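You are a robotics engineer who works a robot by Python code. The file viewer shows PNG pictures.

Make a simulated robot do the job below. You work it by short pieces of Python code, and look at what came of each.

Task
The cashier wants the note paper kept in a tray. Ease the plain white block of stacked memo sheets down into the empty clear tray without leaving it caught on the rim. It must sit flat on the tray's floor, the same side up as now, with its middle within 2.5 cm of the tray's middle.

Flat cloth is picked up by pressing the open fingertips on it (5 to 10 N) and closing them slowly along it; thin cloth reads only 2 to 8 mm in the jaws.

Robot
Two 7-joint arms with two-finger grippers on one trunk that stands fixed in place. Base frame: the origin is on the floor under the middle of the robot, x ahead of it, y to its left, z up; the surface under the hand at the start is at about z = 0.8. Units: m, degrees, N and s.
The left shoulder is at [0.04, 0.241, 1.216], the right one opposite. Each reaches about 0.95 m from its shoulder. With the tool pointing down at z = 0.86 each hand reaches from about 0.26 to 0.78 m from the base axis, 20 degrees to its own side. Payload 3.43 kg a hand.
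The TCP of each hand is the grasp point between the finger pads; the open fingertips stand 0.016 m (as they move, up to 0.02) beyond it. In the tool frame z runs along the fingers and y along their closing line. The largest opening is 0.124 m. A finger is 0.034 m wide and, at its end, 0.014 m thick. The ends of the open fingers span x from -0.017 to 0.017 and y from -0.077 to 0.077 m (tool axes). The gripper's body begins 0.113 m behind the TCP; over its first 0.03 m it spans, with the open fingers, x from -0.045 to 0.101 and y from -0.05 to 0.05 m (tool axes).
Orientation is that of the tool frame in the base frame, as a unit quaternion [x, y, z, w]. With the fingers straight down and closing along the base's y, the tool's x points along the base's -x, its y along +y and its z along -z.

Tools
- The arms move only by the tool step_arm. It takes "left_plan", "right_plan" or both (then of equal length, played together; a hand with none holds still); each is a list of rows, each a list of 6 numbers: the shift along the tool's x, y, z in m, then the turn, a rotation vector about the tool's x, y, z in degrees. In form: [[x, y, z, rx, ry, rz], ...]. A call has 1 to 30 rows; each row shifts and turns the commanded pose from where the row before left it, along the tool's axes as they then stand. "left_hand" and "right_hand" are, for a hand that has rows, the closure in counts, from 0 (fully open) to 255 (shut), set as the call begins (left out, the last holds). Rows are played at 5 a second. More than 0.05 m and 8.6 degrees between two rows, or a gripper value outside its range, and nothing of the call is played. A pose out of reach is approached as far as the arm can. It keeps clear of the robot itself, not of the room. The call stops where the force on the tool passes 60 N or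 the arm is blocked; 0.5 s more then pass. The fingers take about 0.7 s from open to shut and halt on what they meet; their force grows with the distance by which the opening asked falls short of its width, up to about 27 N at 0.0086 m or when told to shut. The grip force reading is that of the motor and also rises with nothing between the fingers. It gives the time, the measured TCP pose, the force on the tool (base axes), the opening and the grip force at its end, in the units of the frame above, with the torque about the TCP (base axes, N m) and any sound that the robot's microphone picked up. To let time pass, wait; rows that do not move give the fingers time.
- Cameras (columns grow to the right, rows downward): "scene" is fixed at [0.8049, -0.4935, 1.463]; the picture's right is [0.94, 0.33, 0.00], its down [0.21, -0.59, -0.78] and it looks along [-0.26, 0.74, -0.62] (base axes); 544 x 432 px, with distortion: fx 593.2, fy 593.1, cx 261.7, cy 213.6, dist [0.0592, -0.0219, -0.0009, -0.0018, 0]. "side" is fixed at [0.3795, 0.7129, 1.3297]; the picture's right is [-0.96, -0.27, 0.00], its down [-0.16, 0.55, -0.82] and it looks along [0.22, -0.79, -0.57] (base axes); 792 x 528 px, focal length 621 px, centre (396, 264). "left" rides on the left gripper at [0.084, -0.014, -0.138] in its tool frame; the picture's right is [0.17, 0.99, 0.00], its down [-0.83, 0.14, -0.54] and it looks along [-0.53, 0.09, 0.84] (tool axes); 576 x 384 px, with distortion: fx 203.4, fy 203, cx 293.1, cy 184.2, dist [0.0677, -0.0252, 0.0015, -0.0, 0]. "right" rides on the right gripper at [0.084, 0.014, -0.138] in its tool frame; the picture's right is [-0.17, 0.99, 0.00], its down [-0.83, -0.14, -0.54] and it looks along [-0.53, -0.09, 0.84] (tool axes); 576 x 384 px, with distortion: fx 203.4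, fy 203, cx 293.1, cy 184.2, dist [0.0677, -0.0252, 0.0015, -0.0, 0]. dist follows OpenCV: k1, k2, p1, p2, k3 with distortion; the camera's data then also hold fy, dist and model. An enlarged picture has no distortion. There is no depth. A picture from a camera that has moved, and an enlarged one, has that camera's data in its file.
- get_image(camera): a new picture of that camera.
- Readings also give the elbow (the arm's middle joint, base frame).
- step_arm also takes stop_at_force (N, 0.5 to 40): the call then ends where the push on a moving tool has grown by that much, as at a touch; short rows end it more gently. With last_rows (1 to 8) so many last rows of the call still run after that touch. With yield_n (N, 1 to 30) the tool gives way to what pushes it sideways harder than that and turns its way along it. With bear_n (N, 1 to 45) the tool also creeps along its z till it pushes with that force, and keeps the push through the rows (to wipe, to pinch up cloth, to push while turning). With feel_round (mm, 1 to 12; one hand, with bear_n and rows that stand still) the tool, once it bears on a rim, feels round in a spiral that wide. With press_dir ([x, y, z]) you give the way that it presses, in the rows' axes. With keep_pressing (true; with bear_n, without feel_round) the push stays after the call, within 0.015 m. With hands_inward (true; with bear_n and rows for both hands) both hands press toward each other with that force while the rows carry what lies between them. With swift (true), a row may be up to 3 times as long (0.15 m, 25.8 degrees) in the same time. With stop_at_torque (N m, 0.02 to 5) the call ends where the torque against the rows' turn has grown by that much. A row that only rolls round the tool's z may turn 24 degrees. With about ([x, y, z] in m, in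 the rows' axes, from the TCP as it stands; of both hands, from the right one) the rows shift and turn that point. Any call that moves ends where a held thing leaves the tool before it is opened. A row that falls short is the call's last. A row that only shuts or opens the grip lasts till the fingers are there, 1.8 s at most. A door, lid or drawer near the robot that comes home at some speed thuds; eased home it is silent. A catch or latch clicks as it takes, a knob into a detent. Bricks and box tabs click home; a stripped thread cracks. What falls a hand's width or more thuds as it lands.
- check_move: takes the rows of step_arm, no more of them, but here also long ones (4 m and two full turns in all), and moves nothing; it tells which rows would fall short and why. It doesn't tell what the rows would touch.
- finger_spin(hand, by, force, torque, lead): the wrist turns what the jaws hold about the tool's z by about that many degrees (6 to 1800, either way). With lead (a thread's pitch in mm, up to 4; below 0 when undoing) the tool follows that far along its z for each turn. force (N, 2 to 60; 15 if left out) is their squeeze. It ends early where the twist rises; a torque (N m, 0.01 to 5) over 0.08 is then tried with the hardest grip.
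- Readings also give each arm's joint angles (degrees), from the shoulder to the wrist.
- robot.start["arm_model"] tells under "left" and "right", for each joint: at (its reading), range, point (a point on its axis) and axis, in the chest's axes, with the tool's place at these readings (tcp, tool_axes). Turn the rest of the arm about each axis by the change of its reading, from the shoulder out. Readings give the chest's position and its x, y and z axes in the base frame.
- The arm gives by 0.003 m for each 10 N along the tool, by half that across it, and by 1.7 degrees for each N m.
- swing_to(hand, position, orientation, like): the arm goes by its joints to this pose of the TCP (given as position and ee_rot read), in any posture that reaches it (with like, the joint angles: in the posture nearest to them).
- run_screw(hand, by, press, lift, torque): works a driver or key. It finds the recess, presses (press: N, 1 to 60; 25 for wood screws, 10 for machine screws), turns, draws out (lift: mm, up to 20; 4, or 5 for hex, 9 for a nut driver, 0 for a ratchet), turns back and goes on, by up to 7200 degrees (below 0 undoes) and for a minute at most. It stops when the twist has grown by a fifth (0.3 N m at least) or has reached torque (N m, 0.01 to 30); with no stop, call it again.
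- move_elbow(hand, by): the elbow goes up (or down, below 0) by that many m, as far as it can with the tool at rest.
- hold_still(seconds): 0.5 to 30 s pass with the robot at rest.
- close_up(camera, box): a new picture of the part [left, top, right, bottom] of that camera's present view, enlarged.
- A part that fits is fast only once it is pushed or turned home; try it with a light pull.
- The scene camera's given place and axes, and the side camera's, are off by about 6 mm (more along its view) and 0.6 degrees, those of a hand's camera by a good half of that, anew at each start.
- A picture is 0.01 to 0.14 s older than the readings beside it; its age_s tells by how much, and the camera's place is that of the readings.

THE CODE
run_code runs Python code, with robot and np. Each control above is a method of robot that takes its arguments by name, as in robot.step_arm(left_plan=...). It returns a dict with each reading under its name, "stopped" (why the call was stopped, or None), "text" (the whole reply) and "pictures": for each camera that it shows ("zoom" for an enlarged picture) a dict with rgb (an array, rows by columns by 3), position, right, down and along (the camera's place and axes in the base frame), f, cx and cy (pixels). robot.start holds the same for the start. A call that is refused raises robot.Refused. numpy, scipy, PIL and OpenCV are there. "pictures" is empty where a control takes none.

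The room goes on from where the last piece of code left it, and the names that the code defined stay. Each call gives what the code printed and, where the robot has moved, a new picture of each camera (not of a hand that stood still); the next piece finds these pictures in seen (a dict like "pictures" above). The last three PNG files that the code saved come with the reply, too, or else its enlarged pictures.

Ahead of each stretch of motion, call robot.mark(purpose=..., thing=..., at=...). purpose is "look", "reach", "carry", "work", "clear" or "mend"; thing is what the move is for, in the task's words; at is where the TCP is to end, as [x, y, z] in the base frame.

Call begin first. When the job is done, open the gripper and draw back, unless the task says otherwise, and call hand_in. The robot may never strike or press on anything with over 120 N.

Request:
begin()

```text
The code runs in /workdir/runs/start0.
clock: 0.0
left_position: [0.4203, 0.255, 1.0895]
left_ee_rot: [-0.082, 0.997, 0.0, -0.001]
left_contact_force: [0.6, 0.6, 0.1]
left_moment: [0.0, 0.01, 0.02]
left_gripper_width: 0.1241
left_grasp_force: 0.0
left_joint angles: [108.1, 58.2, -91.1, 121.2, -115.3, 120.1, -147.8]
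left_elbow: [0.248, 0.5326, 1.2808]
right_position: [0.473, -0.1362, 1.0015]
right_ee_rot: [-0.081, 0.997, 0.0, 0.0]
right_contact_force: [0.1, 0.6, 0.0]
right_moment: [0.04, -0.02, 0.03]
right_gripper_width: 0.124
right_grasp_force: 0.1
right_joint angles: [93.5, 38.5, -89.2, 111.4, 130.1, -112.0, 100.3]
right_elbow: [0.3445, -0.446, 1.237]
chest position: [0.001, -0.0004, 1.2155]
chest axes: [[1.0, 0.0, 0.0], [0.0, 1.0, 0.0], [0.0, 0.0, 1.0]]
at 0 s; pictures: scene, right, left, side
```

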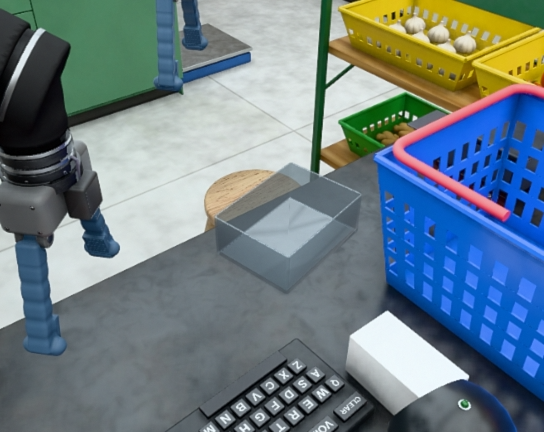

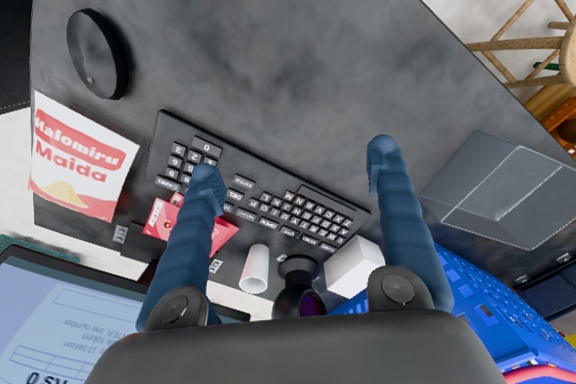

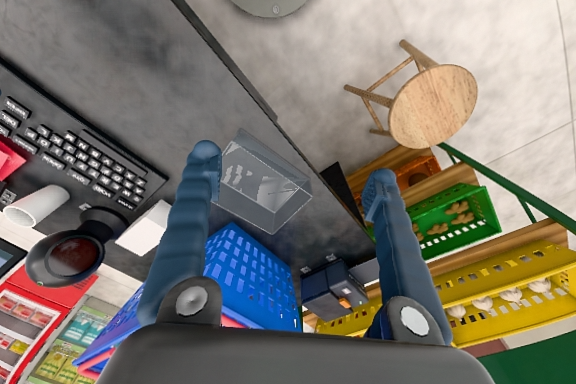

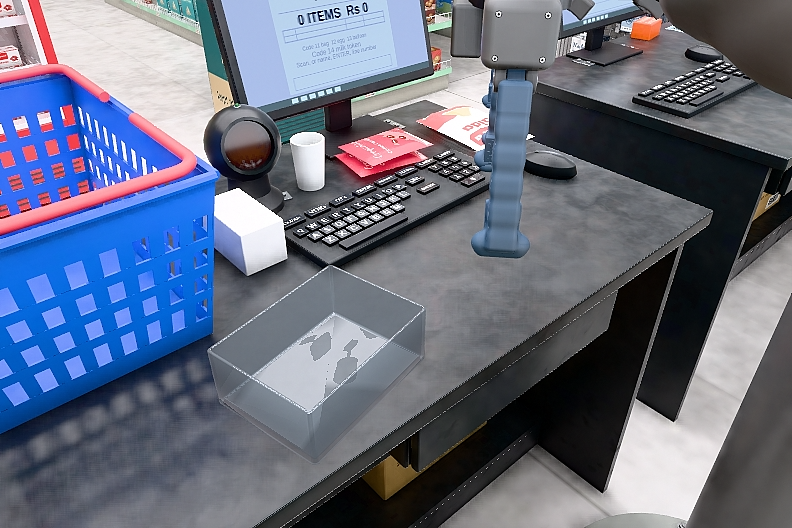

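```python
import numpy as np
from PIL import Image
S=robot.start
print(S.keys())
for k,p in S['pictures'].items():
    print(k,{a:(b if a!='rgb' else b.shape) for a,b in p.items()})
z1=robot.close_up(camera='side',box=[190,170,330,290])
z2=robot.close_up(camera='side',box=[190,250,440,480])
z3=robot.close_up(camera='scene',box=[330,295,490,432])
for i,z in enumerate([z1,z2,z3]):
    p=z['pictures']['zoom']
    print({a:(b if a!='rgb' else b.shape) for a,b in p.items()})
    Image.fromarray(p['rgb']).save(f'z{i+1}.png')
```

```text
dict_keys(['stopped', 'text', 'clock', 'left_position', 'left_ee_rot', 'left_contact_force', 'left_moment', 'left_gripper_width', 'left_grasp_force', 'left_joint angles', 'left_elbow', 'right_position', 'right_ee_rot', 'right_contact_force', 'right_moment', 'right_gripper_width', 'right_grasp_force', 'right_joint angles', 'right_elbow', 'chest position', 'chest axes', 'pictures', 'arm_model'])
scene {'position': array([ 0.8049, -0.4935,  1.463 ]), 'right': array([0.9438, 0.3305, 0.    ]), 'down': array([ 0.2058, -0.5875, -0.7826]), 'along': array([-0.2587,  0.7386, -0.6225]), 'f': 593.2, 'cx': 261.7, 'cy': 213.6, 'fy': 593.1, 'dist': array([ 0.0592, -0.0219, -0.0009, -0.0018,  0.    ]), 'model': 'radial', 'age_s': 0.037, 'rgb': (432, 544, 3)}
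right {'position': array([ 0.3868, -0.1348,  1.14  ]), 'right': array([ 4.6e-03,  1.0e+00, -9.0e-04]), 'down': array([ 0.8418, -0.0034,  0.5398]), 'along': array([ 0.5398, -0.0032, -0.8418]), 'f': 203.4, 'cx': 293.1, 'cy': 184.2, 'fy': 203.0, 'dist': array([ 0.0677, -0.0252,  0.0015, -0.    ,  0.    ]), 'model': 'radial', 'age_s': 0.048, 'rgb': (384, 576, 3)}
left {'position': array([0.34  , 0.2269, 1.2262]), 'right': array([-3.225e-01,  9.465e-01, -4.000e-04]), 'down': array([0.7962, 0.2714, 0.5407]), 'along': array([ 0.5119,  0.1741, -0.8412]), 'f': 203.4, 'cx': 293.1, 'cy': 184.2, 'fy': 203.0, 'dist': array([ 0.0677, -0.0252,  0.0015, -0.    ,  0.    ]), 'model': 'radial', 'age_s': 0.037, 'rgb': (384, 576, 3)}
side {'position': array([0.3795, 0.7129, 1.3297]), 'right': array([-0.9621, -0.2726,  0.    ]), 'down': array([-0.1555,  0.5488, -0.8214]), 'along': array([ 0.2239, -0.7903, -0.5704]), 'f': 621.2, 'cx': 396.0, 'cy': 264.0, 'age_s': 0.053, 'rgb': (528, 792, 3)}
{'position': array([0.3795, 0.7129, 1.3297]), 'right': array([-0.9621, -0.2726,  0.    ]), 'down': array([-0.1555,  0.5488, -0.8214]), 'along': array([ 0.2239, -0.7903, -0.5704]), 'f': 2733.3, 'cx': 994.4, 'cy': 413.6, 'age_s': 0.053, 'rgb': (528, 792, 3)}
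{'position': array([0.3795, 0.7129, 1.3297]), 'right': array([-0.9621, -0.2726,  0.    ]), 'down': array([-0.1555,  0.5488, -0.8214]), 'along': array([ 0.2239, -0.7903, -0.5704]), 'f': 1426.1, 'cx': 581.9, 'cy': 32.1, 'age_s': 0.053, 'rgb': (528, 792, 3)}
{'position': array([ 0.8049, -0.4935,  1.463 ]), 'right': array([0.9438, 0.3305, 0.    ]), 'down': array([ 0.2058, -0.5875, -0.7826]), 'along': array([-0.2587,  0.7386, -0.6225]), 'f': 1897.6, 'cx': -199.5, 'cy': -258.9, 'age_s': 0.037, 'rgb': (435, 544, 3)}
at 0 s; pictures: z1.png, z2.png, z3.png
```

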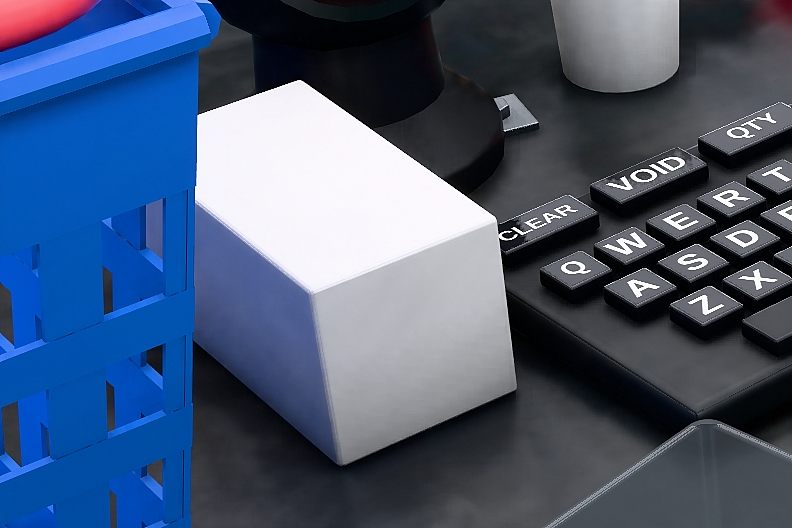

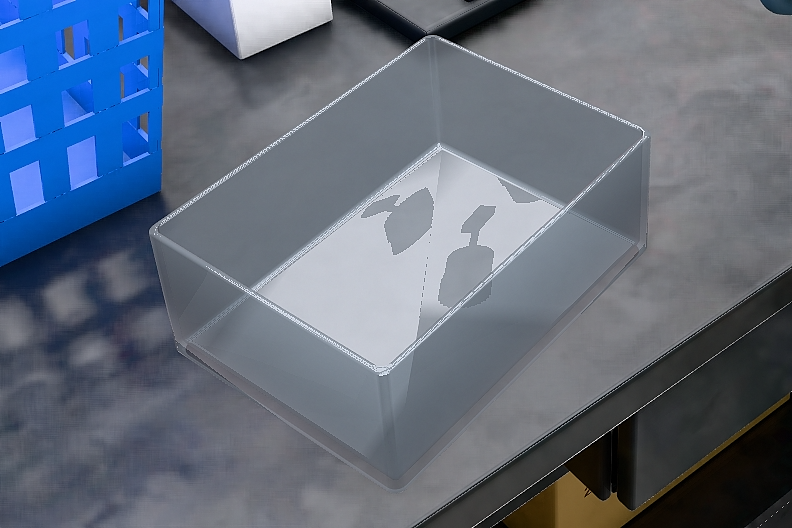

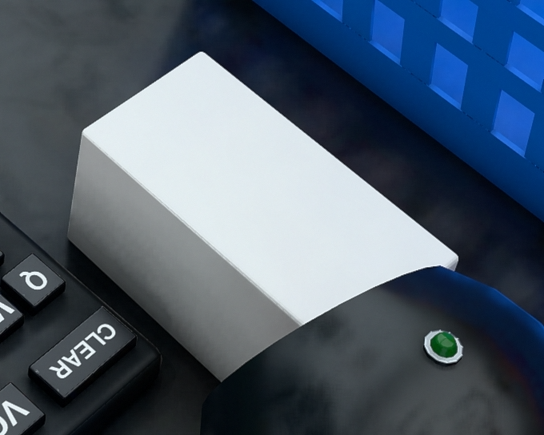

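```python
Z={'sb':z1['pictures']['zoom'],'st':z2['pictures']['zoom'],'cb':z3['pictures']['zoom']}
z4=robot.close_up(camera='scene',box=[200,150,380,300]); Z['ct']=z4['pictures']['zoom']
z5=robot.close_up(camera='right',box=[290,210,420,320]); Z['rb']=z5['pictures']['zoom']
z6=robot.close_up(camera='left',box=[80,170,220,280]); Z['lb']=z6['pictures']['zoom']
for k in ['ct','rb','lb']:
    p=Z[k]
    print({a:(b if a!='rgb' else b.shape) for a,b in p.items()})
    Image.fromarray(p['rgb']).save(f'{k}.png')
```

```text
{'position': array([ 0.8049, -0.4935,  1.463 ]), 'right': array([0.9438, 0.3305, 0.    ]), 'down': array([ 0.2058, -0.5875, -0.7826]), 'along': array([-0.2587,  0.7386, -0.6225]), 'f': 1722.0, 'cx': 190.0, 'cy': 184.5, 'age_s': 0.037, 'rgb': (435, 544, 3)}
{'position': array([ 0.3868, -0.1348,  1.14  ]), 'right': array([ 4.6e-03,  1.0e+00, -9.0e-04]), 'down': array([ 0.8418, -0.0034,  0.5398]), 'along': array([ 0.5398, -0.0032, -0.8418]), 'f': 728.2, 'cx': 71.3, 'cy': -90.2, 'age_s': 0.048, 'rgb': (384, 576, 3)}
{'position': array([0.34  , 0.2269, 1.2262]), 'right': array([-3.225e-01,  9.465e-01, -4.000e-04]), 'down': array([0.7962, 0.2714, 0.5407]), 'along': array([ 0.5119,  0.1741, -0.8412]), 'f': 723.0, 'cx': 778.2, 'cy': 50.1, 'age_s': 0.037, 'rgb': (384, 576, 3)}
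at 0 s; pictures: ct.png, rb.png, lb.png
```

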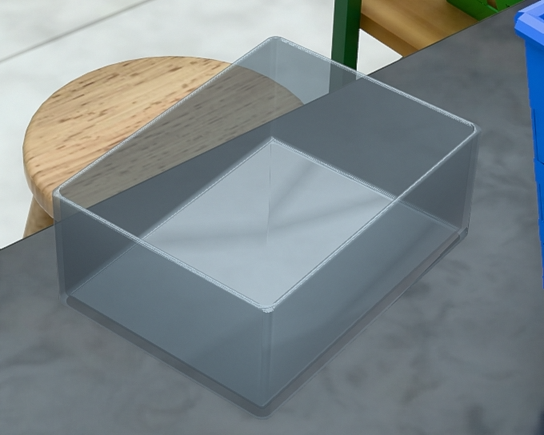

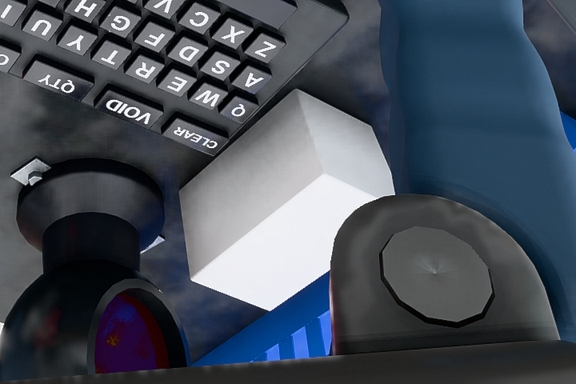

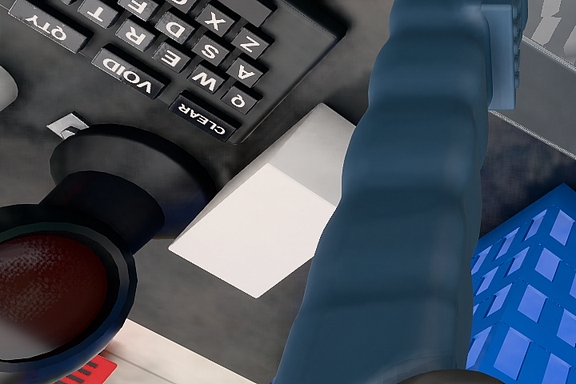

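```python
import cv2
def ray(p,u,v):
    if 'dist' in p and p.get('dist') is not None:
        K=np.array([[p['f'],0,p['cx']],[0,p.get('fy',p['f']),p['cy']],[0,0,1]])
        x,y=cv2.undistortPoints(np.array([[[u,v]]],float),K,np.array(p['dist']))[0,0]
    else:
        x,y=(u-p['cx'])/p['f'],(v-p['cy'])/p['f']
    d=x*np.array(p['right'])+y*np.array(p['down'])+np.array(p['along'])
    return np.array(p['position']),d/np.linalg.norm(d)
def tri(obs):
    A=np.zeros((3,3));b=np.zeros(3);R=[]
    for p,u,v in obs:
        o,d=ray(p,u,v);M=np.eye(3)-np.outer(d,d);A+=M;b+=M@o;R.append((o,M))
    X=np.linalg.solve(A,b)
    return X,[round(float(np.linalg.norm(M@(X-o))),4) for o,M in R]
def onz(p,u,v,z):
    o,d=ray(p,u,v);return o+d*(z-o[2])/d[2]
def proj(p,X):
    q=np.array(X)-p['position'];x,y,z=q@p['right'],q@p['down'],q@p['along']
    if p.get('dist') is not None:
        K=np.array([[p['f'],0,p['cx']],[0,p.get('fy',p['f']),p['cy']],[0,0,1]])
        return cv2.projectPoints(np.array([[x,y,z]]),np.zeros(3),np.zeros(3),K,np.array(p['dist']))[0][0,0]
    return np.array([p['cx']+p['f']*x/z,p['cy']+p['f']*y/z])
np.set_printoptions(precision=4,suppress=True)
obs={'A':[('sb',497,221),('cb',82,131),('rb',324,173),('lb',268,163)],
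'B':[('sb',313,293),('cb',202,51)],
'C':[('cb',459,258),('rb',270,311),('lb',256,298)],
'D':[('sb',301,80),('rb',190,279),('lb',168,248)],
'Ab':[('sb',516,390),('cb',68,238),('rb',298,88),('lb',322,102)],
'T1':[('st',431,34),('ct',270,312)],
'T2':[('st',650,132),('ct',53,192)],
'T3':[('st',384,376),('ct',275,35)],
'T4':[('st',148,231),('ct',480,127)],
'T1b':[('st',440,147),('ct',266,412)],
'T3b':[('st',396,490),('ct',272,140)],
}
P={}
for k,o in obs.items():
    X,r=tri([(Z[a],u,v) for a,u,v in o]);P[k]=X;print(k,X,r)
for a,b in ['AB','BC','CD','DA',('T1','T2'),('T2','T3'),('T3','T4'),('T4','T1')]:
    d=P[b]-P[a];print(a,b,np.linalg.norm(d),np.degrees(np.arctan2(d[1],d[0])))
```

```text
A [0.7475 0.0122 0.8676] [0.0014, 0.0011, 0.0032, 0.0018]
B [0.7848 0.07   0.8697] [0.0, 0.0]
C [0.8938 0.0001 0.8674] [0.0003, 0.002, 0.0018]
D [ 0.8561 -0.0582  0.8677] [0.0018, 0.0029, 0.0017]
Ab [0.7477 0.0126 0.8005] [0.0014, 0.0006, 0.0025, 0.0017]
T1 [0.6346 0.1149 0.8806] [0.0007, 0.0007]
T2 [0.4973 0.1662 0.8815] [0.0016, 0.0016]
T3 [0.5649 0.3514 0.882 ] [0.001, 0.001]
T4 [0.7019 0.3004 0.8819] [0.0011, 0.0011]
T1b [0.6328 0.1195 0.8044] [0.0002, 0.0002]
T3b [0.5666 0.3483 0.8046] [0.0014, 0.0014]
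A B 0.06878820453700607 57.137823670563606
B C 0.12949677924646497 -32.64351079583518
C D 0.06945132204641712 -122.91644939829831
D A 0.1294104535351941 147.04862206127714
T1 T2 0.14662763278173713 159.53695003269164
T2 T3 0.19715413934052034 69.95022462214047
T3 T4 0.14618843456197136 -20.39753004005685
T4 T1 0.19732860693041998 -109.92340410279591
at 0 s; pictures: none, as the robot has not moved
```

```python
z=robot.close_up(camera='side',box=[0,40,330,260]); Z['so']=z['pictures']['zoom']
z=robot.close_up(camera='scene',box=[330,70,544,432]); Z['co']=z['pictures']['zoom']
z=robot.close_up(camera='left',box=[10,170,310,384]); Z['lo']=z['pictures']['zoom']
for k in ['so','co','lo']:
    p=Z[k]
    print({a:(b if a!='rgb' else b.shape) for a,b in p.items()})
    Image.fromarray(p['rgb']).save(f'{k}.png')
print(S['arm_model'])
```

```text
{'position': array([0.3795, 0.7129, 1.3297]), 'right': array([-0.9621, -0.2726,  0.    ]), 'down': array([-0.1555,  0.5488, -0.8214]), 'along': array([ 0.2239, -0.7903, -0.5704]), 'f': 1490.9, 'cx': 950.4, 'cy': 537.6, 'age_s': 0.053, 'rgb': (528, 792, 3)}
{'position': array([ 0.8049, -0.4935,  1.463 ]), 'right': array([0.9438, 0.3305, 0.    ]), 'down': array([ 0.2058, -0.5875, -0.7826]), 'along': array([-0.2587,  0.7386, -0.6225]), 'f': 717.3, 'cx': 204.5, 'cy': 172.8, 'age_s': 0.037, 'rgb': (435, 544, 3)}
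{'position': array([0.34  , 0.2269, 1.2262]), 'right': array([-0.3225,  0.9465, -0.0004]), 'down': array([0.7962, 0.2714, 0.5407]), 'along': array([ 0.5119,  0.1741, -0.8412]), 'f': 357.4, 'cx': 528.1, 'cy': 24.9, 'age_s': 0.037, 'rgb': (384, 576, 3)}
{'left': {'at': [108.15, 58.22, -91.14, 121.2, -115.3, 120.05, -147.76], 'range': [[-66.0, 170.0], [-23.0, 147.0], [-147.0, 147.0], [2.0, 144.0], [-164.0, 164.0], [-164.0, 164.0], [-172.0, 172.0]], 'point': [[0.04, 0.1683, 0.0], [0.04, 0.2412, 0.0], [0.095, 0.3347, 0.018], [0.2487, 0.5362, 0.0678], [0.3218, 0.4555, 0.0895], [0.4206, 0.254, 0.1178], [0.4206, 0.254, 0.0628]], 'axis': [[0.0, -1.0, 0.0], [-0.3115, 0.0, 0.9502], [-0.5004, -0.8501, -0.164], [0.2954, 0.0105, -0.9553], [-0.4369, 0.8907, -0.1253], [0.3373, 0.7974, 0.5004], [-0.0003, -0.0001, 1.0]], 'slides': [False, False, False, False, False, False, False], 'tcp': [0.4207, 0.254, -0.1272], 'tool_axes': [[-0.9869, -0.1616, -0.0004], [-0.1616, 0.9869, 0.0001], [0.0003, 0.0001, -1.0]]}, 'right': {'at': [93.5, 38.51, -89.21, 111.45, 130.14, -111.96, 100.3], 'range': [[-66.0, 170.0], [-23.0, 147.0], [-147.0, 147.0], [2.0, 144.0], [-164.0, 164.0], [-164.0, 164.0], [-172.0, 172.0]], 'point': [[0.04, -0.1684, 0.0], [0.04, -0.2413, 0.0], [0.1258, -0.3097, 0.0053], [0.3455, -0.4448, 0.0191], [0.4064, -0.3522, 0.0244], [0.4724, -0.136, 0.0313], [0.4725, -0.1359, -0.0237]], 'axis': [[0.0, -1.0, 0.0], [0.0611, 0.0, -0.9981], [0.7811, -0.6226, 0.0478], [-0.0697, -0.0108, 0.9975], [0.292, 0.9559, 0.0307], [0.8163, 0.2899, -0.4995], [0.0007, 0.0003, -1.0]], 'slides': [False, False, False, False, False, False, False], 'tcp': [0.4726, -0.1359, -0.2137], 'tool_axes': [[-0.987, -0.1608, -0.0007], [-0.1608, 0.987, 0.0002], [0.0007, 0.0003, -1.0]]}}
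at 0 s; pictures: so.png, co.png, lo.png
```

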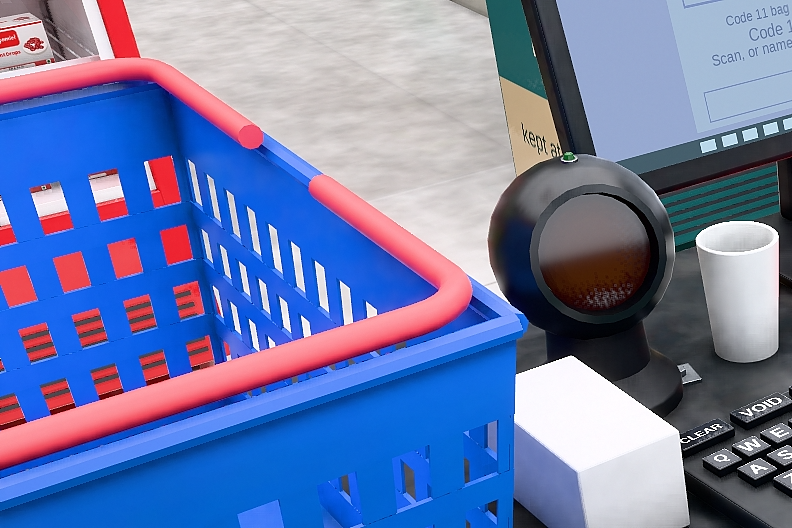

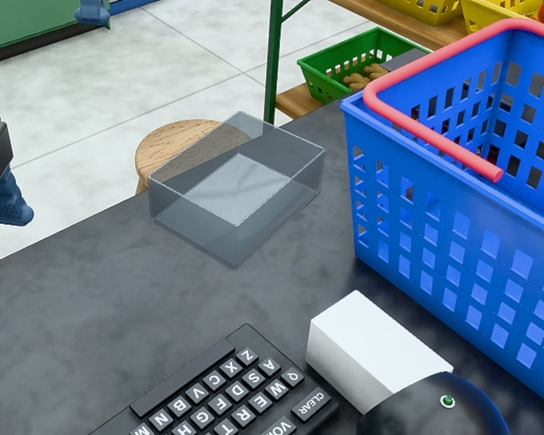

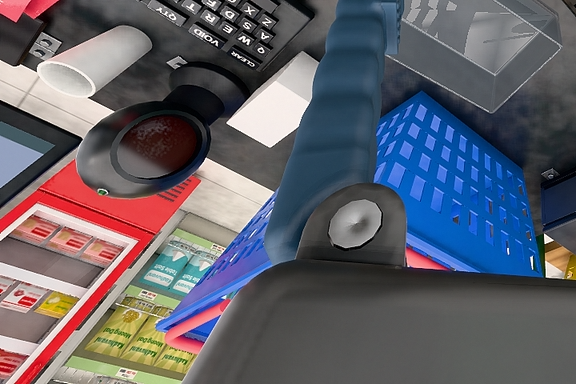

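```python
SP=S['pictures']
print('basket top corner',tri([(Z['so'],527,320),(Z['co'],341,101)]))
print('basket bottom corner',tri([(SP['side'],212,334),(Z['co'],356,257),(Z['lo'],420,91)]))
print('handle end',tri([(Z['so'],316,185),(Z['co'],498,176)]))
print('led',tri([(Z['so'],569,156),(Z['co'],448,401),(Z['lo'],102,191)]))
print('basket bottom edge',onz(Z['co'],356,257,0.8),onz(Z['co'],544,403,0.8))
X,_=tri([(Z['so'],527,320),(Z['co'],341,101)])
print('rim',onz(Z['co'],544,245,X[2]),onz(Z['so'],0,505,X[2]),onz(Z['so'],262,146,X[2]),onz(Z['lo'],157,329,X[2]))
print('ball',tri([(Z['so'],581,246),(Z['lo'],143,148)]))
print('kb corner',tri([(Z['sb'],697,410),(Z['co'],246,324)]), onz(Z['cb'],158,362,0.815))
```

```text
basket top corner (array([0.725 , 0.1877, 1.0315]), [0.0011, 0.0011])
basket bottom corner (array([0.7732, 0.1927, 0.7998]), [0.0018, 0.001, 0.002])
handle end (array([0.8925, 0.0958, 1.0405]), [0.0012, 0.0012])
led (array([ 0.8755, -0.124 ,  0.9782]), [0.0014, 0.0002, 0.0014])
basket bottom edge [0.7722 0.1928 0.8   ] [0.9977 0.0426 0.8   ]
rim [0.9333 0.0208 1.0315] [0.8333 0.3736 1.0315] [0.9756 0.033  1.0315] [ 1.1195 -0.0686  1.0315]
ball (array([ 0.8813, -0.1323,  0.913 ]), [0.0006, 0.0006])
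kb corner (array([0.6743, 0.027 , 0.817 ]), [0.0013, 0.0013]) [ 0.7949 -0.0446  0.815 ]
at 0 s; pictures: none, as the robot has not moved
```

```python
from scipy.spatial.transform import Rotation as Rot
def Ryt(yaw,tilt):
    a,t=np.radians([yaw,tilt])
    z=np.array([np.sin(t)*np.cos(a),np.sin(t)*np.sin(a),-np.cos(t)]);y=np.array([-np.sin(a),np.cos(a),0])
    return np.column_stack([np.cross(y,z),y,z])
def rows_from(p0,R0,poses):
    rows=[]
    for p,R in poses:
        rows.append([float(x) for x in np.r_[R0.T@(p-p0),Rot.from_matrix(R0.T@R).as_rotvec(degrees=True)]])
        p0,R0=p,R
    return rows
pL=np.array(S['left_position']);RL=Rot.from_quat(S['left_ee_rot']).as_matrix()
bc=np.mean([P[k] for k in 'ABCD'],0); tc=np.mean([P[k] for k in ['T1','T2','T3','T4']],0)
byaw=-32.8; tyaw=-110.1
U=lambda a:np.array([np.cos(np.radians(a)),np.sin(np.radians(a)),0])
print(bc,tc)
for tilt in [30,35,40,45]:
  for du in [0,-0.012]:
    g=np.r_[bc[:2],0.85]+du*U(byaw);Rg=Ryt(byaw,tilt)
    pl=np.r_[tc[:2],0.855]+du*U(tyaw);Rp=Ryt(tyaw,tilt)
    poses=[(g-0.12*Rg[:,2],Rg),(g,Rg),(g+[0,0,0.11]-0.04*U(byaw),Rg),(np.array([0.62,0.13,0.97]),Ryt(-65,tilt)),(pl+[0,0,0.11],Rp),(pl,Rp)]
    r=robot.check_move(left_plan=rows_from(pL,RL,poses))
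    print(tilt,du,r['text'])
```

```text
[0.8206 0.006  0.8681] [0.5997 0.2332 0.8815]
30 0 left hand would fall short: row 1, 2, 3, 4, 5, 6 (row 1: joint 7 at its end (1 is at the shoulder); short by 0.041 m and 5.0 degrees; another posture of the arm reaches the last pose)
30 -0.012 left hand would fall short: row 1, 2, 3, 4, 5, 6 (row 1: joint 7 at its end (1 is at the shoulder); short by 0.028 m and 3.0 degrees; another posture of the arm reaches the last pose)
35 0 left hand would fall short: row 2, 3, 4, 5, 6 (row 2: joint 7 at its end (1 is at the shoulder); short by 0.11 m and 0.0 degrees; another posture of the arm reaches the last pose)
35 -0.012 left hand would fall short: row 2, 3, 4, 5, 6 (row 2: joint 7 at its end (1 is at the shoulder); short by 0.087 m and 0.0 degrees; another posture of the arm reaches the last pose)
40 0 left hand would fall short: row 2, 3, 4, 5, 6 (row 2: joint 7 at its end (1 is at the shoulder); short by 0.053 m and 0.0 degrees; another posture of the arm reaches the last pose)
40 -0.012 left hand would fall short: row 2, 3, 4, 5, 6 (row 2: joint 7 at its end (1 is at the shoulder); short by 0.035 m and 0.0 degrees; another posture of the arm reaches the last pose)
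45 0 left hand would fall short: row 2, 4, 5, 6 (row 2: joint 7 at its end (1 is at the shoulder); short by 0.019 m and 0.0 degrees; another posture of the arm reaches the last pose)
45 -0.012 left hand would fall short: row 2, 4, 5, 6 (row 2: joint 7 at its end (1 is at the shoulder); short by 0.005 m and 0.0 degrees; another posture of the arm reaches the last pose)
at 0 s; pictures: scene, side
```

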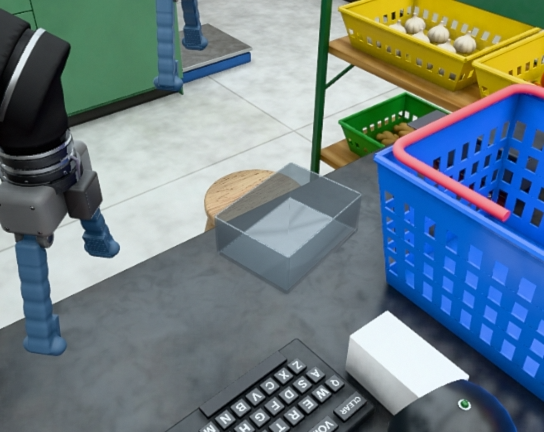

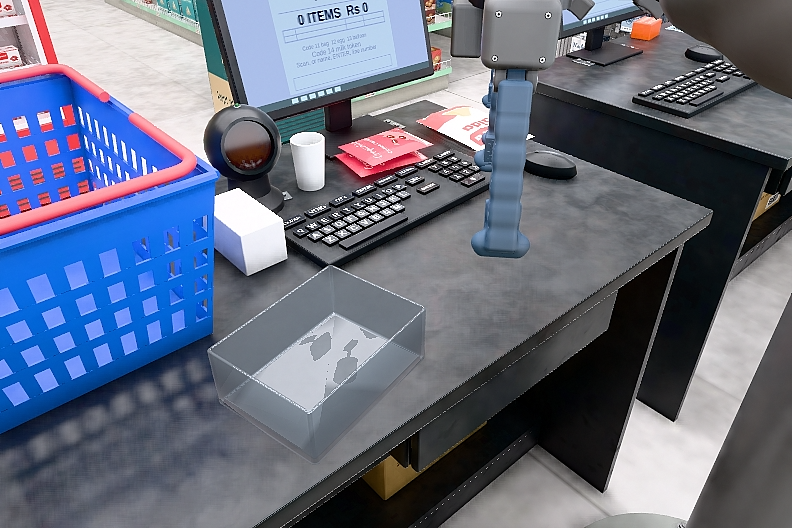

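```python
from scipy.optimize import least_squares
chest=np.array(S['chest position'])
def fk(q,h='left'):
    m=S['arm_model'][h];R=np.eye(3);t=np.zeros(3);pts=[]
    for i in range(7):
        a=np.array(m['axis'][i]);a=a/np.linalg.norm(a);p=np.array(m['point'][i])
        pts.append(R@p+t+chest)
        Ri=Rot.from_rotvec(a*np.radians(q[i]-m['at'][i])).as_matrix()
        t=R@(p-Ri@p)+t;R=R@Ri
    TA=np.array(m['tool_axes']).T
    return R@np.array(m['tcp'])+t+chest,R@TA,np.array(pts)
def ik(p,R,q0,h='left',w=0.0005):
    rg=np.array(S['arm_model'][h]['range'])
    def f(q):
        pp,RR,_=fk(q,h)
        return np.r_[(pp-p)*100,Rot.from_matrix(RR.T@R).as_rotvec()*20,w*(q-q0)]
    r=least_squares(f,np.clip(q0,rg[:,0]+1,rg[:,1]-1),bounds=(rg[:,0],rg[:,1]))
    return r.x,np.linalg.norm(r.fun[:6])
q0=np.array(S['left_joint angles'])
print(fk(q0))
F=np.diag([-1,-1,1.])
rng=np.random.default_rng(0);rg=np.array(S['arm_model']['left']['range'])
for name,flip in [('norm',np.eye(3)),('flip',F)]:
    tilt=40
    g=np.r_[bc[:2],0.85]-0.008*U(byaw);Rg=Ryt(byaw,tilt)@flip
    print(name)
    for i in range(14):
        qs=q0.copy();qs[4:]=rng.uniform(rg[4:,0],rg[4:,1])
        q,e=ik(g,Rg,qs)
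        if e<0.05: print(q.round(0),round(e,3),fk(q)[2][3])
```

```text
(array([0.4215, 0.2535, 1.0882]), array([[-0.987 , -0.1609, -0.0007],
       [-0.1609,  0.987 ,  0.0002],
       [ 0.0006,  0.0003, -1.    ]]), array([[0.041 , 0.1679, 1.2155],
       [0.041 , 0.2408, 1.2155],
       [0.096 , 0.3343, 1.2335],
       [0.2499, 0.5357, 1.2832],
       [0.3229, 0.455 , 1.3049],
       [0.4216, 0.2535, 1.3332],
       [0.4216, 0.2535, 1.2782]]))
norm
[  66.    4.  -64.   39. -135.   53.  162.] 0.0 [0.383  0.2399 1.0807]
[ 77.   6. -97.  39.  97. -40.  12.] 0.0 [0.3978 0.2482 1.127 ]
[ 73.   6. -84.  39.  87. -45.  12.] 0.0 [0.3927 0.2483 1.1087]
[  65.    4.  -61.   39. -137.   54.  161.] 0.0 [0.3815 0.2377 1.0768]
[  69.    5.  -73.   39. -127.   50.  165.] 0.0 [0.3873 0.2447 1.092 ]
[ 72.   6. -81.  39.  85. -46.  12.] 0.001 [0.3915 0.2478 1.1046]
[  86.    2. -128.   39.  129.  -28.    3.] 0.0 [0.4057 0.23   1.1705]
[  78.    6. -102.   39.  101.  -38.   12.] 0.0 [0.3996 0.2469 1.1345]
[  79.    6. -103.   39.  -97.   38.  172.] 0.002 [0.3999 0.2466 1.1358]
flip
[  70.    6.  -77.   39.   83.  -48. -168.] 0.001 [0.3897 0.2466 1.0989]
[  76.    6.  -94.   39.   95.  -41. -168.] 0.001 [0.3969 0.2485 1.1237]
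[  73.    6.  -85.   39. -115.   45.  -11.] 0.001 [0.3931 0.2483 1.1098]
[  69.    5.  -73.   39. -126.   50.  -14.] 0.0 [0.3877 0.245  1.0932]
[  63.    2.  -50.   39.   64.  -58. -172.] 0.001 [0.3757 0.2281 1.064 ]
[  74.    6.  -89.   39.   91.  -43. -168.] 0.0 [0.3947 0.2487 1.1154]
[  62.    2.  -50.   39.   64.  -58. -172.] 0.0 [0.3756 0.2278 1.0636]
[  70.    6.  -77.   39.   82.  -48. -168.] 0.001 [0.3895 0.2465 1.0984]
[  71.    6.  -79.   39. -121.   47.  -13.] 0.0 [0.3904 0.2471 1.1011]
[  77.    6.  -96.   39. -104.   40.   -9.] 0.001 [0.3977 0.2481 1.1265]
[  83.    4. -119.   39.  -78.   31.   -8.] 0.0 [0.4042 0.2378 1.1586]
[  89.   -1. -143.   39.  152.  -23.  172.] 0.001 [0.4065 0.2132 1.187 ]
[  90.   -2. -145.   39.  156.  -23.  170.] 0.0 [0.4064 0.2099 1.1894]
[  87.    1. -131.   39.  -60.   27.  -12.] 0.0 [0.4061 0.2265 1.1746]
at 0 s; pictures: none, as the robot has not moved
```

```python
for tilt in [30,35,40]:
  for du in [0,-0.01]:
    g=np.r_[bc[:2],0.85]+du*U(byaw);Rg=Ryt(byaw,tilt)@F
    pl=np.r_[tc[:2],0.855]+du*U(tyaw);Rp=Ryt(tyaw,tilt)@F
    poses=[(g-0.12*Rg[:,2],Rg),(g,Rg),(g+[0,0,0.11]-0.04*U(byaw),Rg),(np.array([0.62,0.13,0.97]),Ryt(-65,tilt)@F),(pl+[0,0,0.11],Rp),(pl,Rp)]
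    r=robot.check_move(left_plan=rows_from(pL,RL,poses))
    print(tilt,du,r['text'])
    if du==-0.01 and tilt==35:
        q=np.array([80,20,-85,70,-120,60,-13.])
        for p,R in poses:
            q,e=ik(p,R,q);print(q.round(0),round(e,3),fk(q)[2][3],fk(q)[2][5])
```

```text
30 0 left hand would fall short: row 2 (row 2: the arm is stretched; short by 0.02 m and 0.0 degrees; another posture of the arm reaches the last pose)
30 -0.01 left hand would fall short: row 2 (row 2: the arm is stretched; short by 0.006 m and 0.0 degrees; another posture of the arm reaches the last pose)
35 0 every row is in reach
35 -0.01 every row is in reach
[  81.   22.  -86.   70. -126.   64.    1.] 0.0 [0.3887 0.3488 1.1641] [0.6362 0.1248 1.149 ]
[  73.    2.  -80.   31. -117.   53.  -19.] 0.0 [0.3942 0.2201 1.1154] [0.694  0.0875 1.0507]
[  82.   17.  -83.   60. -124.   65.   -5.] 0.0 [0.3977 0.3157 1.1673] [0.6604 0.1092 1.1607]
[  78.   46.  -80.   94. -106.   69.  -39.] 0.0 [0.3134 0.4821 1.1632] [0.5606 0.2573 1.1707]
[  83.   43.  -86.   64.  -93.  106. -124.] 0.0 [0.3303 0.4655 1.1833] [0.6514 0.3746 1.1657]
[  73.   39.  -86.   57.  -92.   97. -128.] 0.0 [0.3337 0.4464 1.1304] [0.6514 0.3746 1.0557]
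40 0 every row is in reach
40 -0.01 every row is in reach
at 0 s; pictures: scene, side
```

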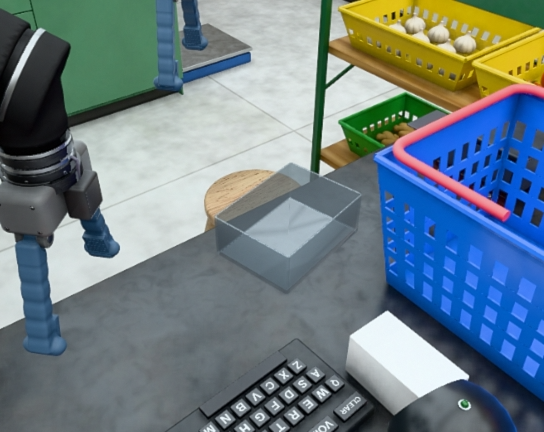

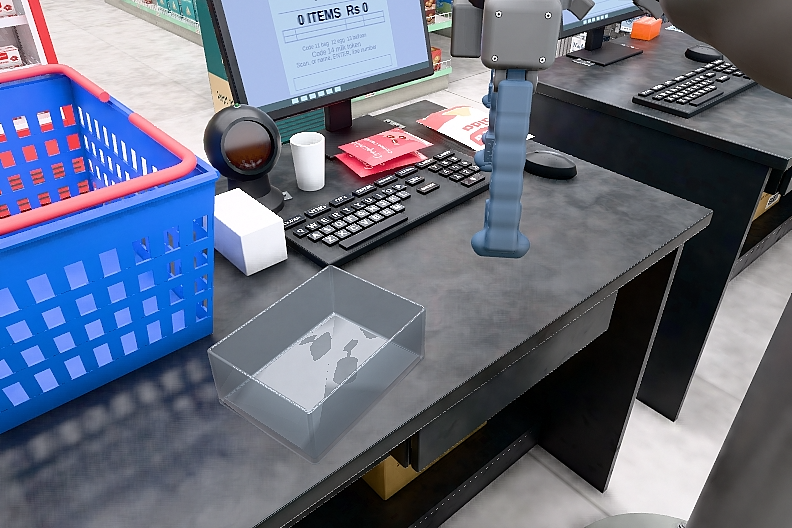

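```python
from scipy.spatial import cKDTree
from scipy.spatial.transform import Slerp
def boxpts(x,y,z,st=0.008):
    gs=[np.linspace(a,b,max(2,int((b-a)/st)+2)) for a,b in (x,y,z)]
    G=np.array(np.meshgrid(*gs,indexing='ij')).reshape(3,-1).T
    m=np.zeros(len(G),bool)
    for i,(a,b) in enumerate((x,y,z)): m|=np.isclose(G[:,i],a)|np.isclose(G[:,i],b)
    return G[m]
Bf=np.column_stack([U(byaw),U(byaw+90),[0,0,1]]);b0=np.r_[bc[:2],0]
bk=[]
for z in np.arange(0.8,1.052,0.006):
    s=min(1,(z-0.8)/0.21);u0=-0.141-0.028*s-(0.011 if z>1.0 else 0);v0=0.131-0.021*s-(0.011 if z>1.0 else 0)
    for t in np.arange(0,0.45,0.006): bk+= [[u0+t,v0,z],[u0,v0+t*0.7,z]]
bk=np.array(bk)@Bf.T+b0
d=rng.normal(size=(3000,3));ball=np.array([0.881,-0.130,0.913])+0.065*d/np.linalg.norm(d,axis=1)[:,None]
Tf=np.column_stack([U(tyaw),U(tyaw+90),[0,0,1]])
tp=boxpts((-0.096,0.096),(-0.07,0.07),(0.79,0.882),0.004);tp=tp[(np.abs(tp[:,0])>0.0959)|(np.abs(tp[:,1])>0.0699)]
tray=tp@Tf.T+np.r_[tc[:2],0]
kb=boxpts((-0.135,0.01),(-0.3,-0.057),(0.8,0.826),0.005)@Bf.T+b0
def handpts(w):
    o=w/2
    return np.vstack([boxpts((-.017,.017),(o,o+.015),(-.02,.02)),boxpts((-.017,.017),(-o-.015,-o),(-.02,.02)),
      boxpts((-.017,.017),(o,o+.02),(-.113,-.02)),boxpts((-.017,.017),(-o-.02,-o),(-.113,-.02)),
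      boxpts((-.045,.101),(-.05,.05),(-.16,-.113)),boxpts((-.05,.05),(-.05,.05),(-.29,-.16))])
pR=np.array(S['right_position']);RR=Rot.from_quat(S['right_ee_rot']).as_matrix()
OB={'basket':cKDTree(bk),'ball':cKDTree(ball),'tray':cKDTree(tray),'kb':cKDTree(kb),'rh':cKDTree(handpts(0.124)@RR.T+pR)}
def clear(poses,pts):
    out={}
    for k,T in OB.items():
        ds=[T.query(pts@R.T+p)[0].min() for p,R in poses];out[k]=(round(float(min(ds)),3),int(np.argmin(ds)))
    return out
def ease(n,a=0.2):
    t=(np.arange(n)+0.5)/n;v=np.minimum(1,np.minimum(t,1-t)/a);s=np.cumsum(v);return s/s[-1]
def bez(C,s):
    C=[np.array(c,float) for c in C]
    while len(C)>1: C=[(1-s)*a+s*b for a,b in zip(C[:-1],C[1:])]
    return C[0]
tilt=37;du=-0.004
g=np.r_[bc[:2],0.849]+du*U(byaw);Rg=Ryt(byaw,tilt)@F
pre=g-0.095*Rg[:,2]
sl=Slerp([0,1],Rot.from_matrix([RL,Rg]))
ss=ease(22,0.18)
app=[(bez([pL,[0.56,0.17,1.06],pre-0.09*Rg[:,2]-0.02*U(byaw),pre],s),sl(min(1,s)).as_matrix()) for s in ss]
rows=rows_from(pL,RL,app);A=np.array(rows)
print(pre,np.linalg.norm(A[:,:3],axis=1).max(),np.linalg.norm(A[:,3:],axis=1).max())
print(clear(app,handpts(0.11)));print(clear([(g,Rg)],handpts(0.1)))
print(robot.check_move(left_plan=rows)['text'])
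```

```text
[0.7691 0.0392 0.9249] 0.027997733126557928 7.763800977404494
{'basket': (0.012, 16), 'ball': (0.096, 21), 'tray': (0.08, 13), 'kb': (0.073, 21), 'rh': (0.151, 11)}
{'basket': (0.046, 0), 'ball': (0.06, 0), 'tray': (0.102, 0), 'kb': (0.001, 0), 'rh': (0.19, 0)}
every row is in reach
at 0 s; pictures: scene, side
```

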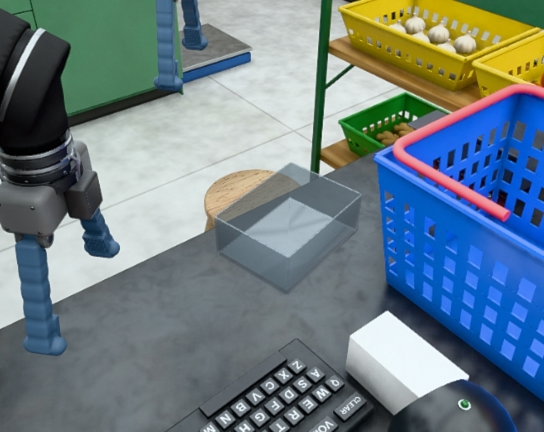

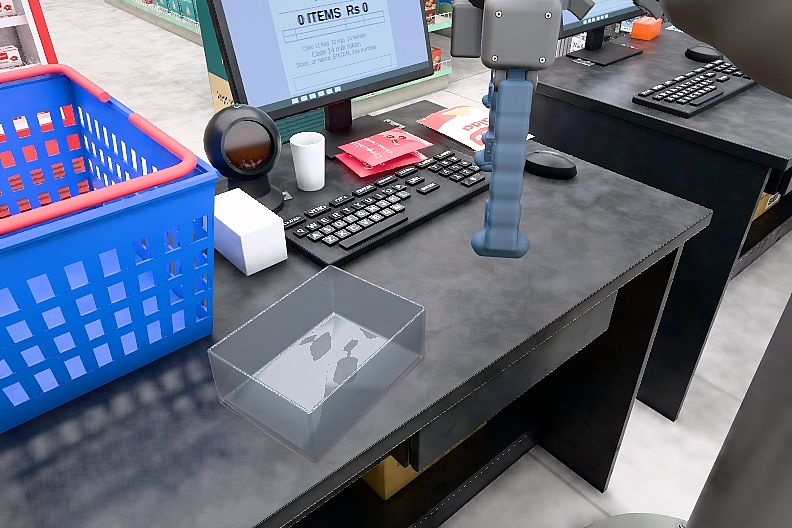

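```python
for nm,o in {'Q':[('sb',574,267),('cb',33,281),('rb',239,109),('lb',238,99)],'CLEAR':[('sb',538,221),('cb',83,352),('rb',196,135),('lb',203,117)]}.items():
    X,r=tri([(Z[a],u,v) for a,u,v in o]);print(nm,X,Bf.T@(X-b0),r)
X,r=tri([(Z['cb'],157,358),(Z['lb'],238,145)]);print(X,Bf.T@(X-b0),r)
g=np.r_[bc[:2],0.851]+du*U(byaw)
pre=g-0.095*Rg[:,2]
ss=ease(25,0.2); sr=np.r_[ease(21,0.15),np.ones(4)]
app=[(bez([pL,[0.50,0.15,1.07],pre-0.10*Rg[:,2]-0.05*U(byaw)-0.02*U(byaw+90),pre],s),sl(min(1,r)).as_matrix()) for s,r in zip(ss,sr)]
rows=rows_from(pL,RL,app);A=np.array(rows)
print(pre,np.linalg.norm(A[:,:3],axis=1).max(),np.linalg.norm(A[:,3:],axis=1).max())
print(clear(app,handpts(0.10)))
print(robot.check_move(left_plan=rows)['text'])
q=q0.copy()
for p,R in app:
    q,e=ik(p,R,q);print(p,q.round(0),round(e,3))
```

```text
Q [ 0.7417 -0.0309  0.8243] [-0.0462 -0.0738  0.8243] [0.0024, 0.0007, 0.0029, 0.0014]
CLEAR [ 0.767  -0.0558  0.8239] [-0.0115 -0.081   0.8239] [0.0027, 0.0001, 0.0033, 0.0017]
[ 0.7959 -0.0402  0.8142] [ 0.0043 -0.0522  0.8142] [0.0025, 0.0025]
[0.7691 0.0392 0.9269] 0.023662594964184006 7.843477965213014
{'basket': (0.029, 24), 'ball': (0.096, 24), 'tray': (0.1, 15), 'kb': (0.075, 24), 'rh': (0.134, 12)}
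every row is in reach
[0.4215 0.2534 1.0892] [ 108.   58.  -91.  121. -115.  120. -147.] 0.0
[0.4252 0.2487 1.0883] [ 107.   58.  -90.  120. -114.  119. -143.] 0.0
[0.4316 0.241  1.0866] [ 105.   58.  -88.  119. -113.  118. -137.] 0.0
[0.441  0.2305 1.084 ] [ 102.   57.  -86.  117. -112.  115. -129.] 0.0
[0.4539 0.2173 1.0802] [ 100.   56.  -84.  116. -111.  113. -121.] 0.0
[0.4692 0.2032 1.0754] [  97.   54.  -82.  114. -111.  110. -112.] 0.0
[0.4855 0.1896 1.07  ] [  94.   53.  -80.  112. -111.  107. -104.] 0.0
[0.5025 0.1765 1.064 ] [  92.   51.  -79.  110. -112.  104.  -96.] 0.0
[0.5202 0.164  1.0576] [  89.   50.  -77.  108. -113.  101.  -88.] 0.0
[0.5384 0.1519 1.0505] [  87.   48.  -76.  106. -114.   98.  -80.] 0.0
[0.5571 0.1403 1.043 ] [  85.   46.  -74.  104. -116.   95.  -71.] 0.0
[0.5762 0.1292 1.035 ] [  82.   45.  -73.  102. -118.   92.  -63.] 0.0
[0.5955 0.1185 1.0265] [  80.   43.  -72.  100. -120.   89.  -55.] 0.0
[0.6149 0.1083 1.0176] [  78.   41.  -71.   98. -123.   87.  -47.] 0.0
[0.6343 0.0986 1.0083] [  76.   38.  -70.   96. -126.   85.  -38.] 0.0
[0.6536 0.0893 0.9985] [  74.   36.  -69.   94. -130.   83.  -30.] 0.0
[0.6728 0.0805 0.9884] [  73.   33.  -68.   91. -134.   81.  -22.] 0.0
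[0.6915 0.0721 0.9779] [  71.   31.  -67.   88. -138.   79.  -14.] 0.0
[0.7099 0.0641 0.9671] [  70.   28.  -67.   84. -142.   78.   -8.] 0.0
[0.7277 0.0565 0.956 ] [  69.   25.  -66.   80. -143.   76.   -5.] 0.0
[0.7432 0.05   0.9457] [  69.   22.  -66.   75. -144.   75.   -5.] 0.0
[0.7548 0.0451 0.9375] [  69.   20.  -66.   71. -143.   73.   -7.] 0.0
[0.7629 0.0418 0.9316] [  69.   18.  -66.   68. -142.   72.   -8.] 0.0
[0.7676 0.0398 0.9281] [  69.   17.  -66.   66. -142.   71.   -9.] 0.0
[0.7691 0.0392 0.9269] [  69.   17.  -66.   65. -142.   71.   -9.] 0.0
at 0 s; pictures: scene, side
```

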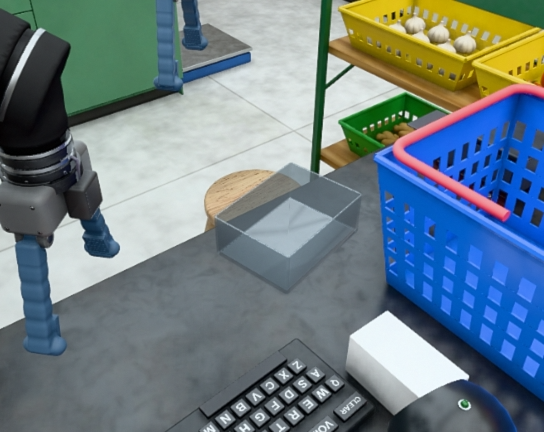

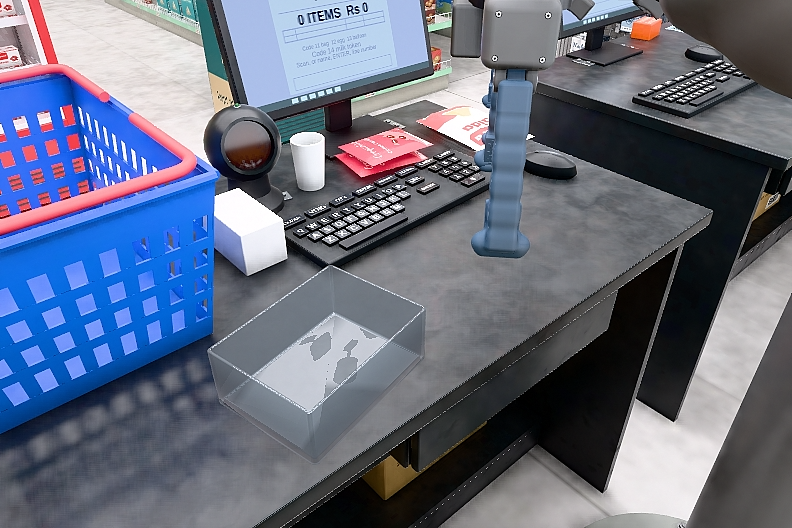

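```python
robot.mark(purpose='reach',thing='white block of memo sheets',at=[float(x) for x in pre])
r=robot.step_arm(left_plan=rows,left_hand=56)
print(r['text'])
cmd=app[-1]
print(np.array(r['left_position'])-cmd[0],Rot.from_matrix(cmd[1].T@Rot.from_quat(r['left_ee_rot']).as_matrix()).as_rotvec(degrees=True))
```

```text
clock: 5.3
left_position: [0.7679, 0.0394, 0.9275]
left_ee_rot: [0.909, -0.27, 0.304, 0.09]
left_contact_force: [-0.7, 0.6, 0.2]
left_moment: [-0.01, -0.02, 0.0]
left_gripper_width: 0.0969
left_grasp_force: 0.0
left_joint angles: [69.7, 17.1, -67.2, 64.6, -140.4, 69.6, -8.5]
left_elbow: [0.3791, 0.3226, 1.1039]
right_position: [0.473, -0.1362, 1.0015]
right_ee_rot: [-0.081, 0.997, 0.0, 0.0]
right_contact_force: [-0.6, 0.1, 0.4]
right_moment: [-0.03, 0.0, 0.01]
right_gripper_width: 0.124
right_grasp_force: 0.1
right_joint angles: [93.5, 38.5, -89.2, 111.4, 130.1, -112.0, 100.3]
right_elbow: [0.3459, -0.4472, 1.2373]
left joints allow a turn about the tool's z of: [180.0, -190.0]
chest position: [0.001, -0.0005, 1.2155]
chest axes: [[1.0, 0.0, 0.0], [0.0, 1.0, 0.0001], [0.0, -0.0001, 1.0]]
[-0.0012  0.0002  0.0006] [-0.1411 -0.0258  0.2388]
at 5 s; pictures: scene, left, side
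```

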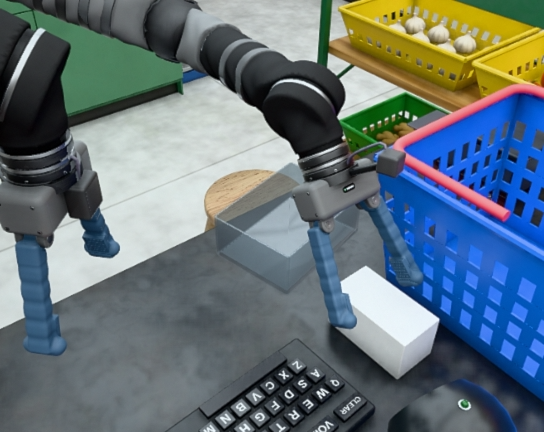

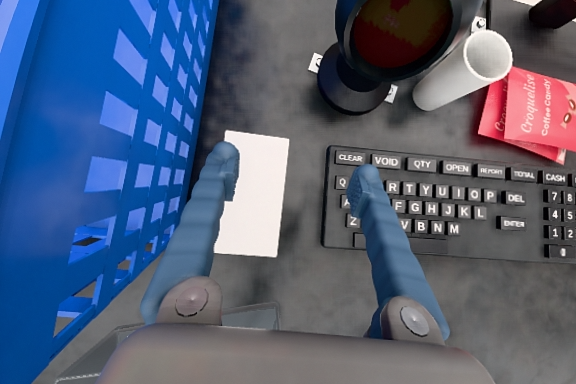

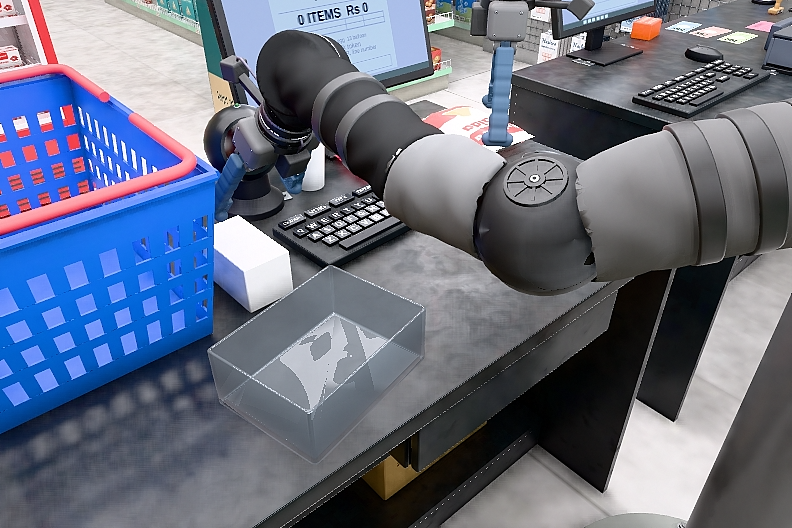

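```python
z=robot.close_up(camera='left',box=[170,110,350,280]); Z['l2']=z['pictures']['zoom']
z=robot.close_up(camera='scene',box=[310,250,470,390]); Z['c2']=z['pictures']['zoom']
z=robot.close_up(camera='side',box=[180,195,340,325]); Z['s2']=z['pictures']['zoom']
for k in ['l2','c2','s2']:
    p=Z[k]
    print({a:(b if a!='rgb' else b.shape) for a,b in p.items()})
    Image.fromarray(p['rgb']).save(f'{k}.png')
```

```text
{'position': array([0.7621, 0.0582, 1.0875]), 'right': array([-0.4266, -0.899 ,  0.099 ]), 'down': array([-0.9043,  0.4213, -0.0701]), 'along': array([ 0.0213, -0.1194, -0.9926]), 'f': 464.5, 'cx': 360.9, 'cy': 168.4, 'age_s': 0.031, 'rgb': (384, 576, 3)}
{'position': array([ 0.8049, -0.4935,  1.463 ]), 'right': array([0.9438, 0.3305, 0.    ]), 'down': array([ 0.2058, -0.5875, -0.7826]), 'along': array([-0.2587,  0.7386, -0.6225]), 'f': 1851.5, 'cx': -126.8, 'cy': -113.2, 'age_s': 0.031, 'rgb': (435, 544, 3)}
{'position': array([0.3795, 0.7129, 1.3297]), 'right': array([-0.9621, -0.2726,  0.    ]), 'down': array([-0.1555,  0.5488, -0.8214]), 'along': array([ 0.2239, -0.7903, -0.5704]), 'f': 2523.1, 'cx': 948.4, 'cy': 280.2, 'age_s': 0.047, 'rgb': (528, 792, 3)}
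at 5 s; pictures: l2.png, c2.png, s2.png
```

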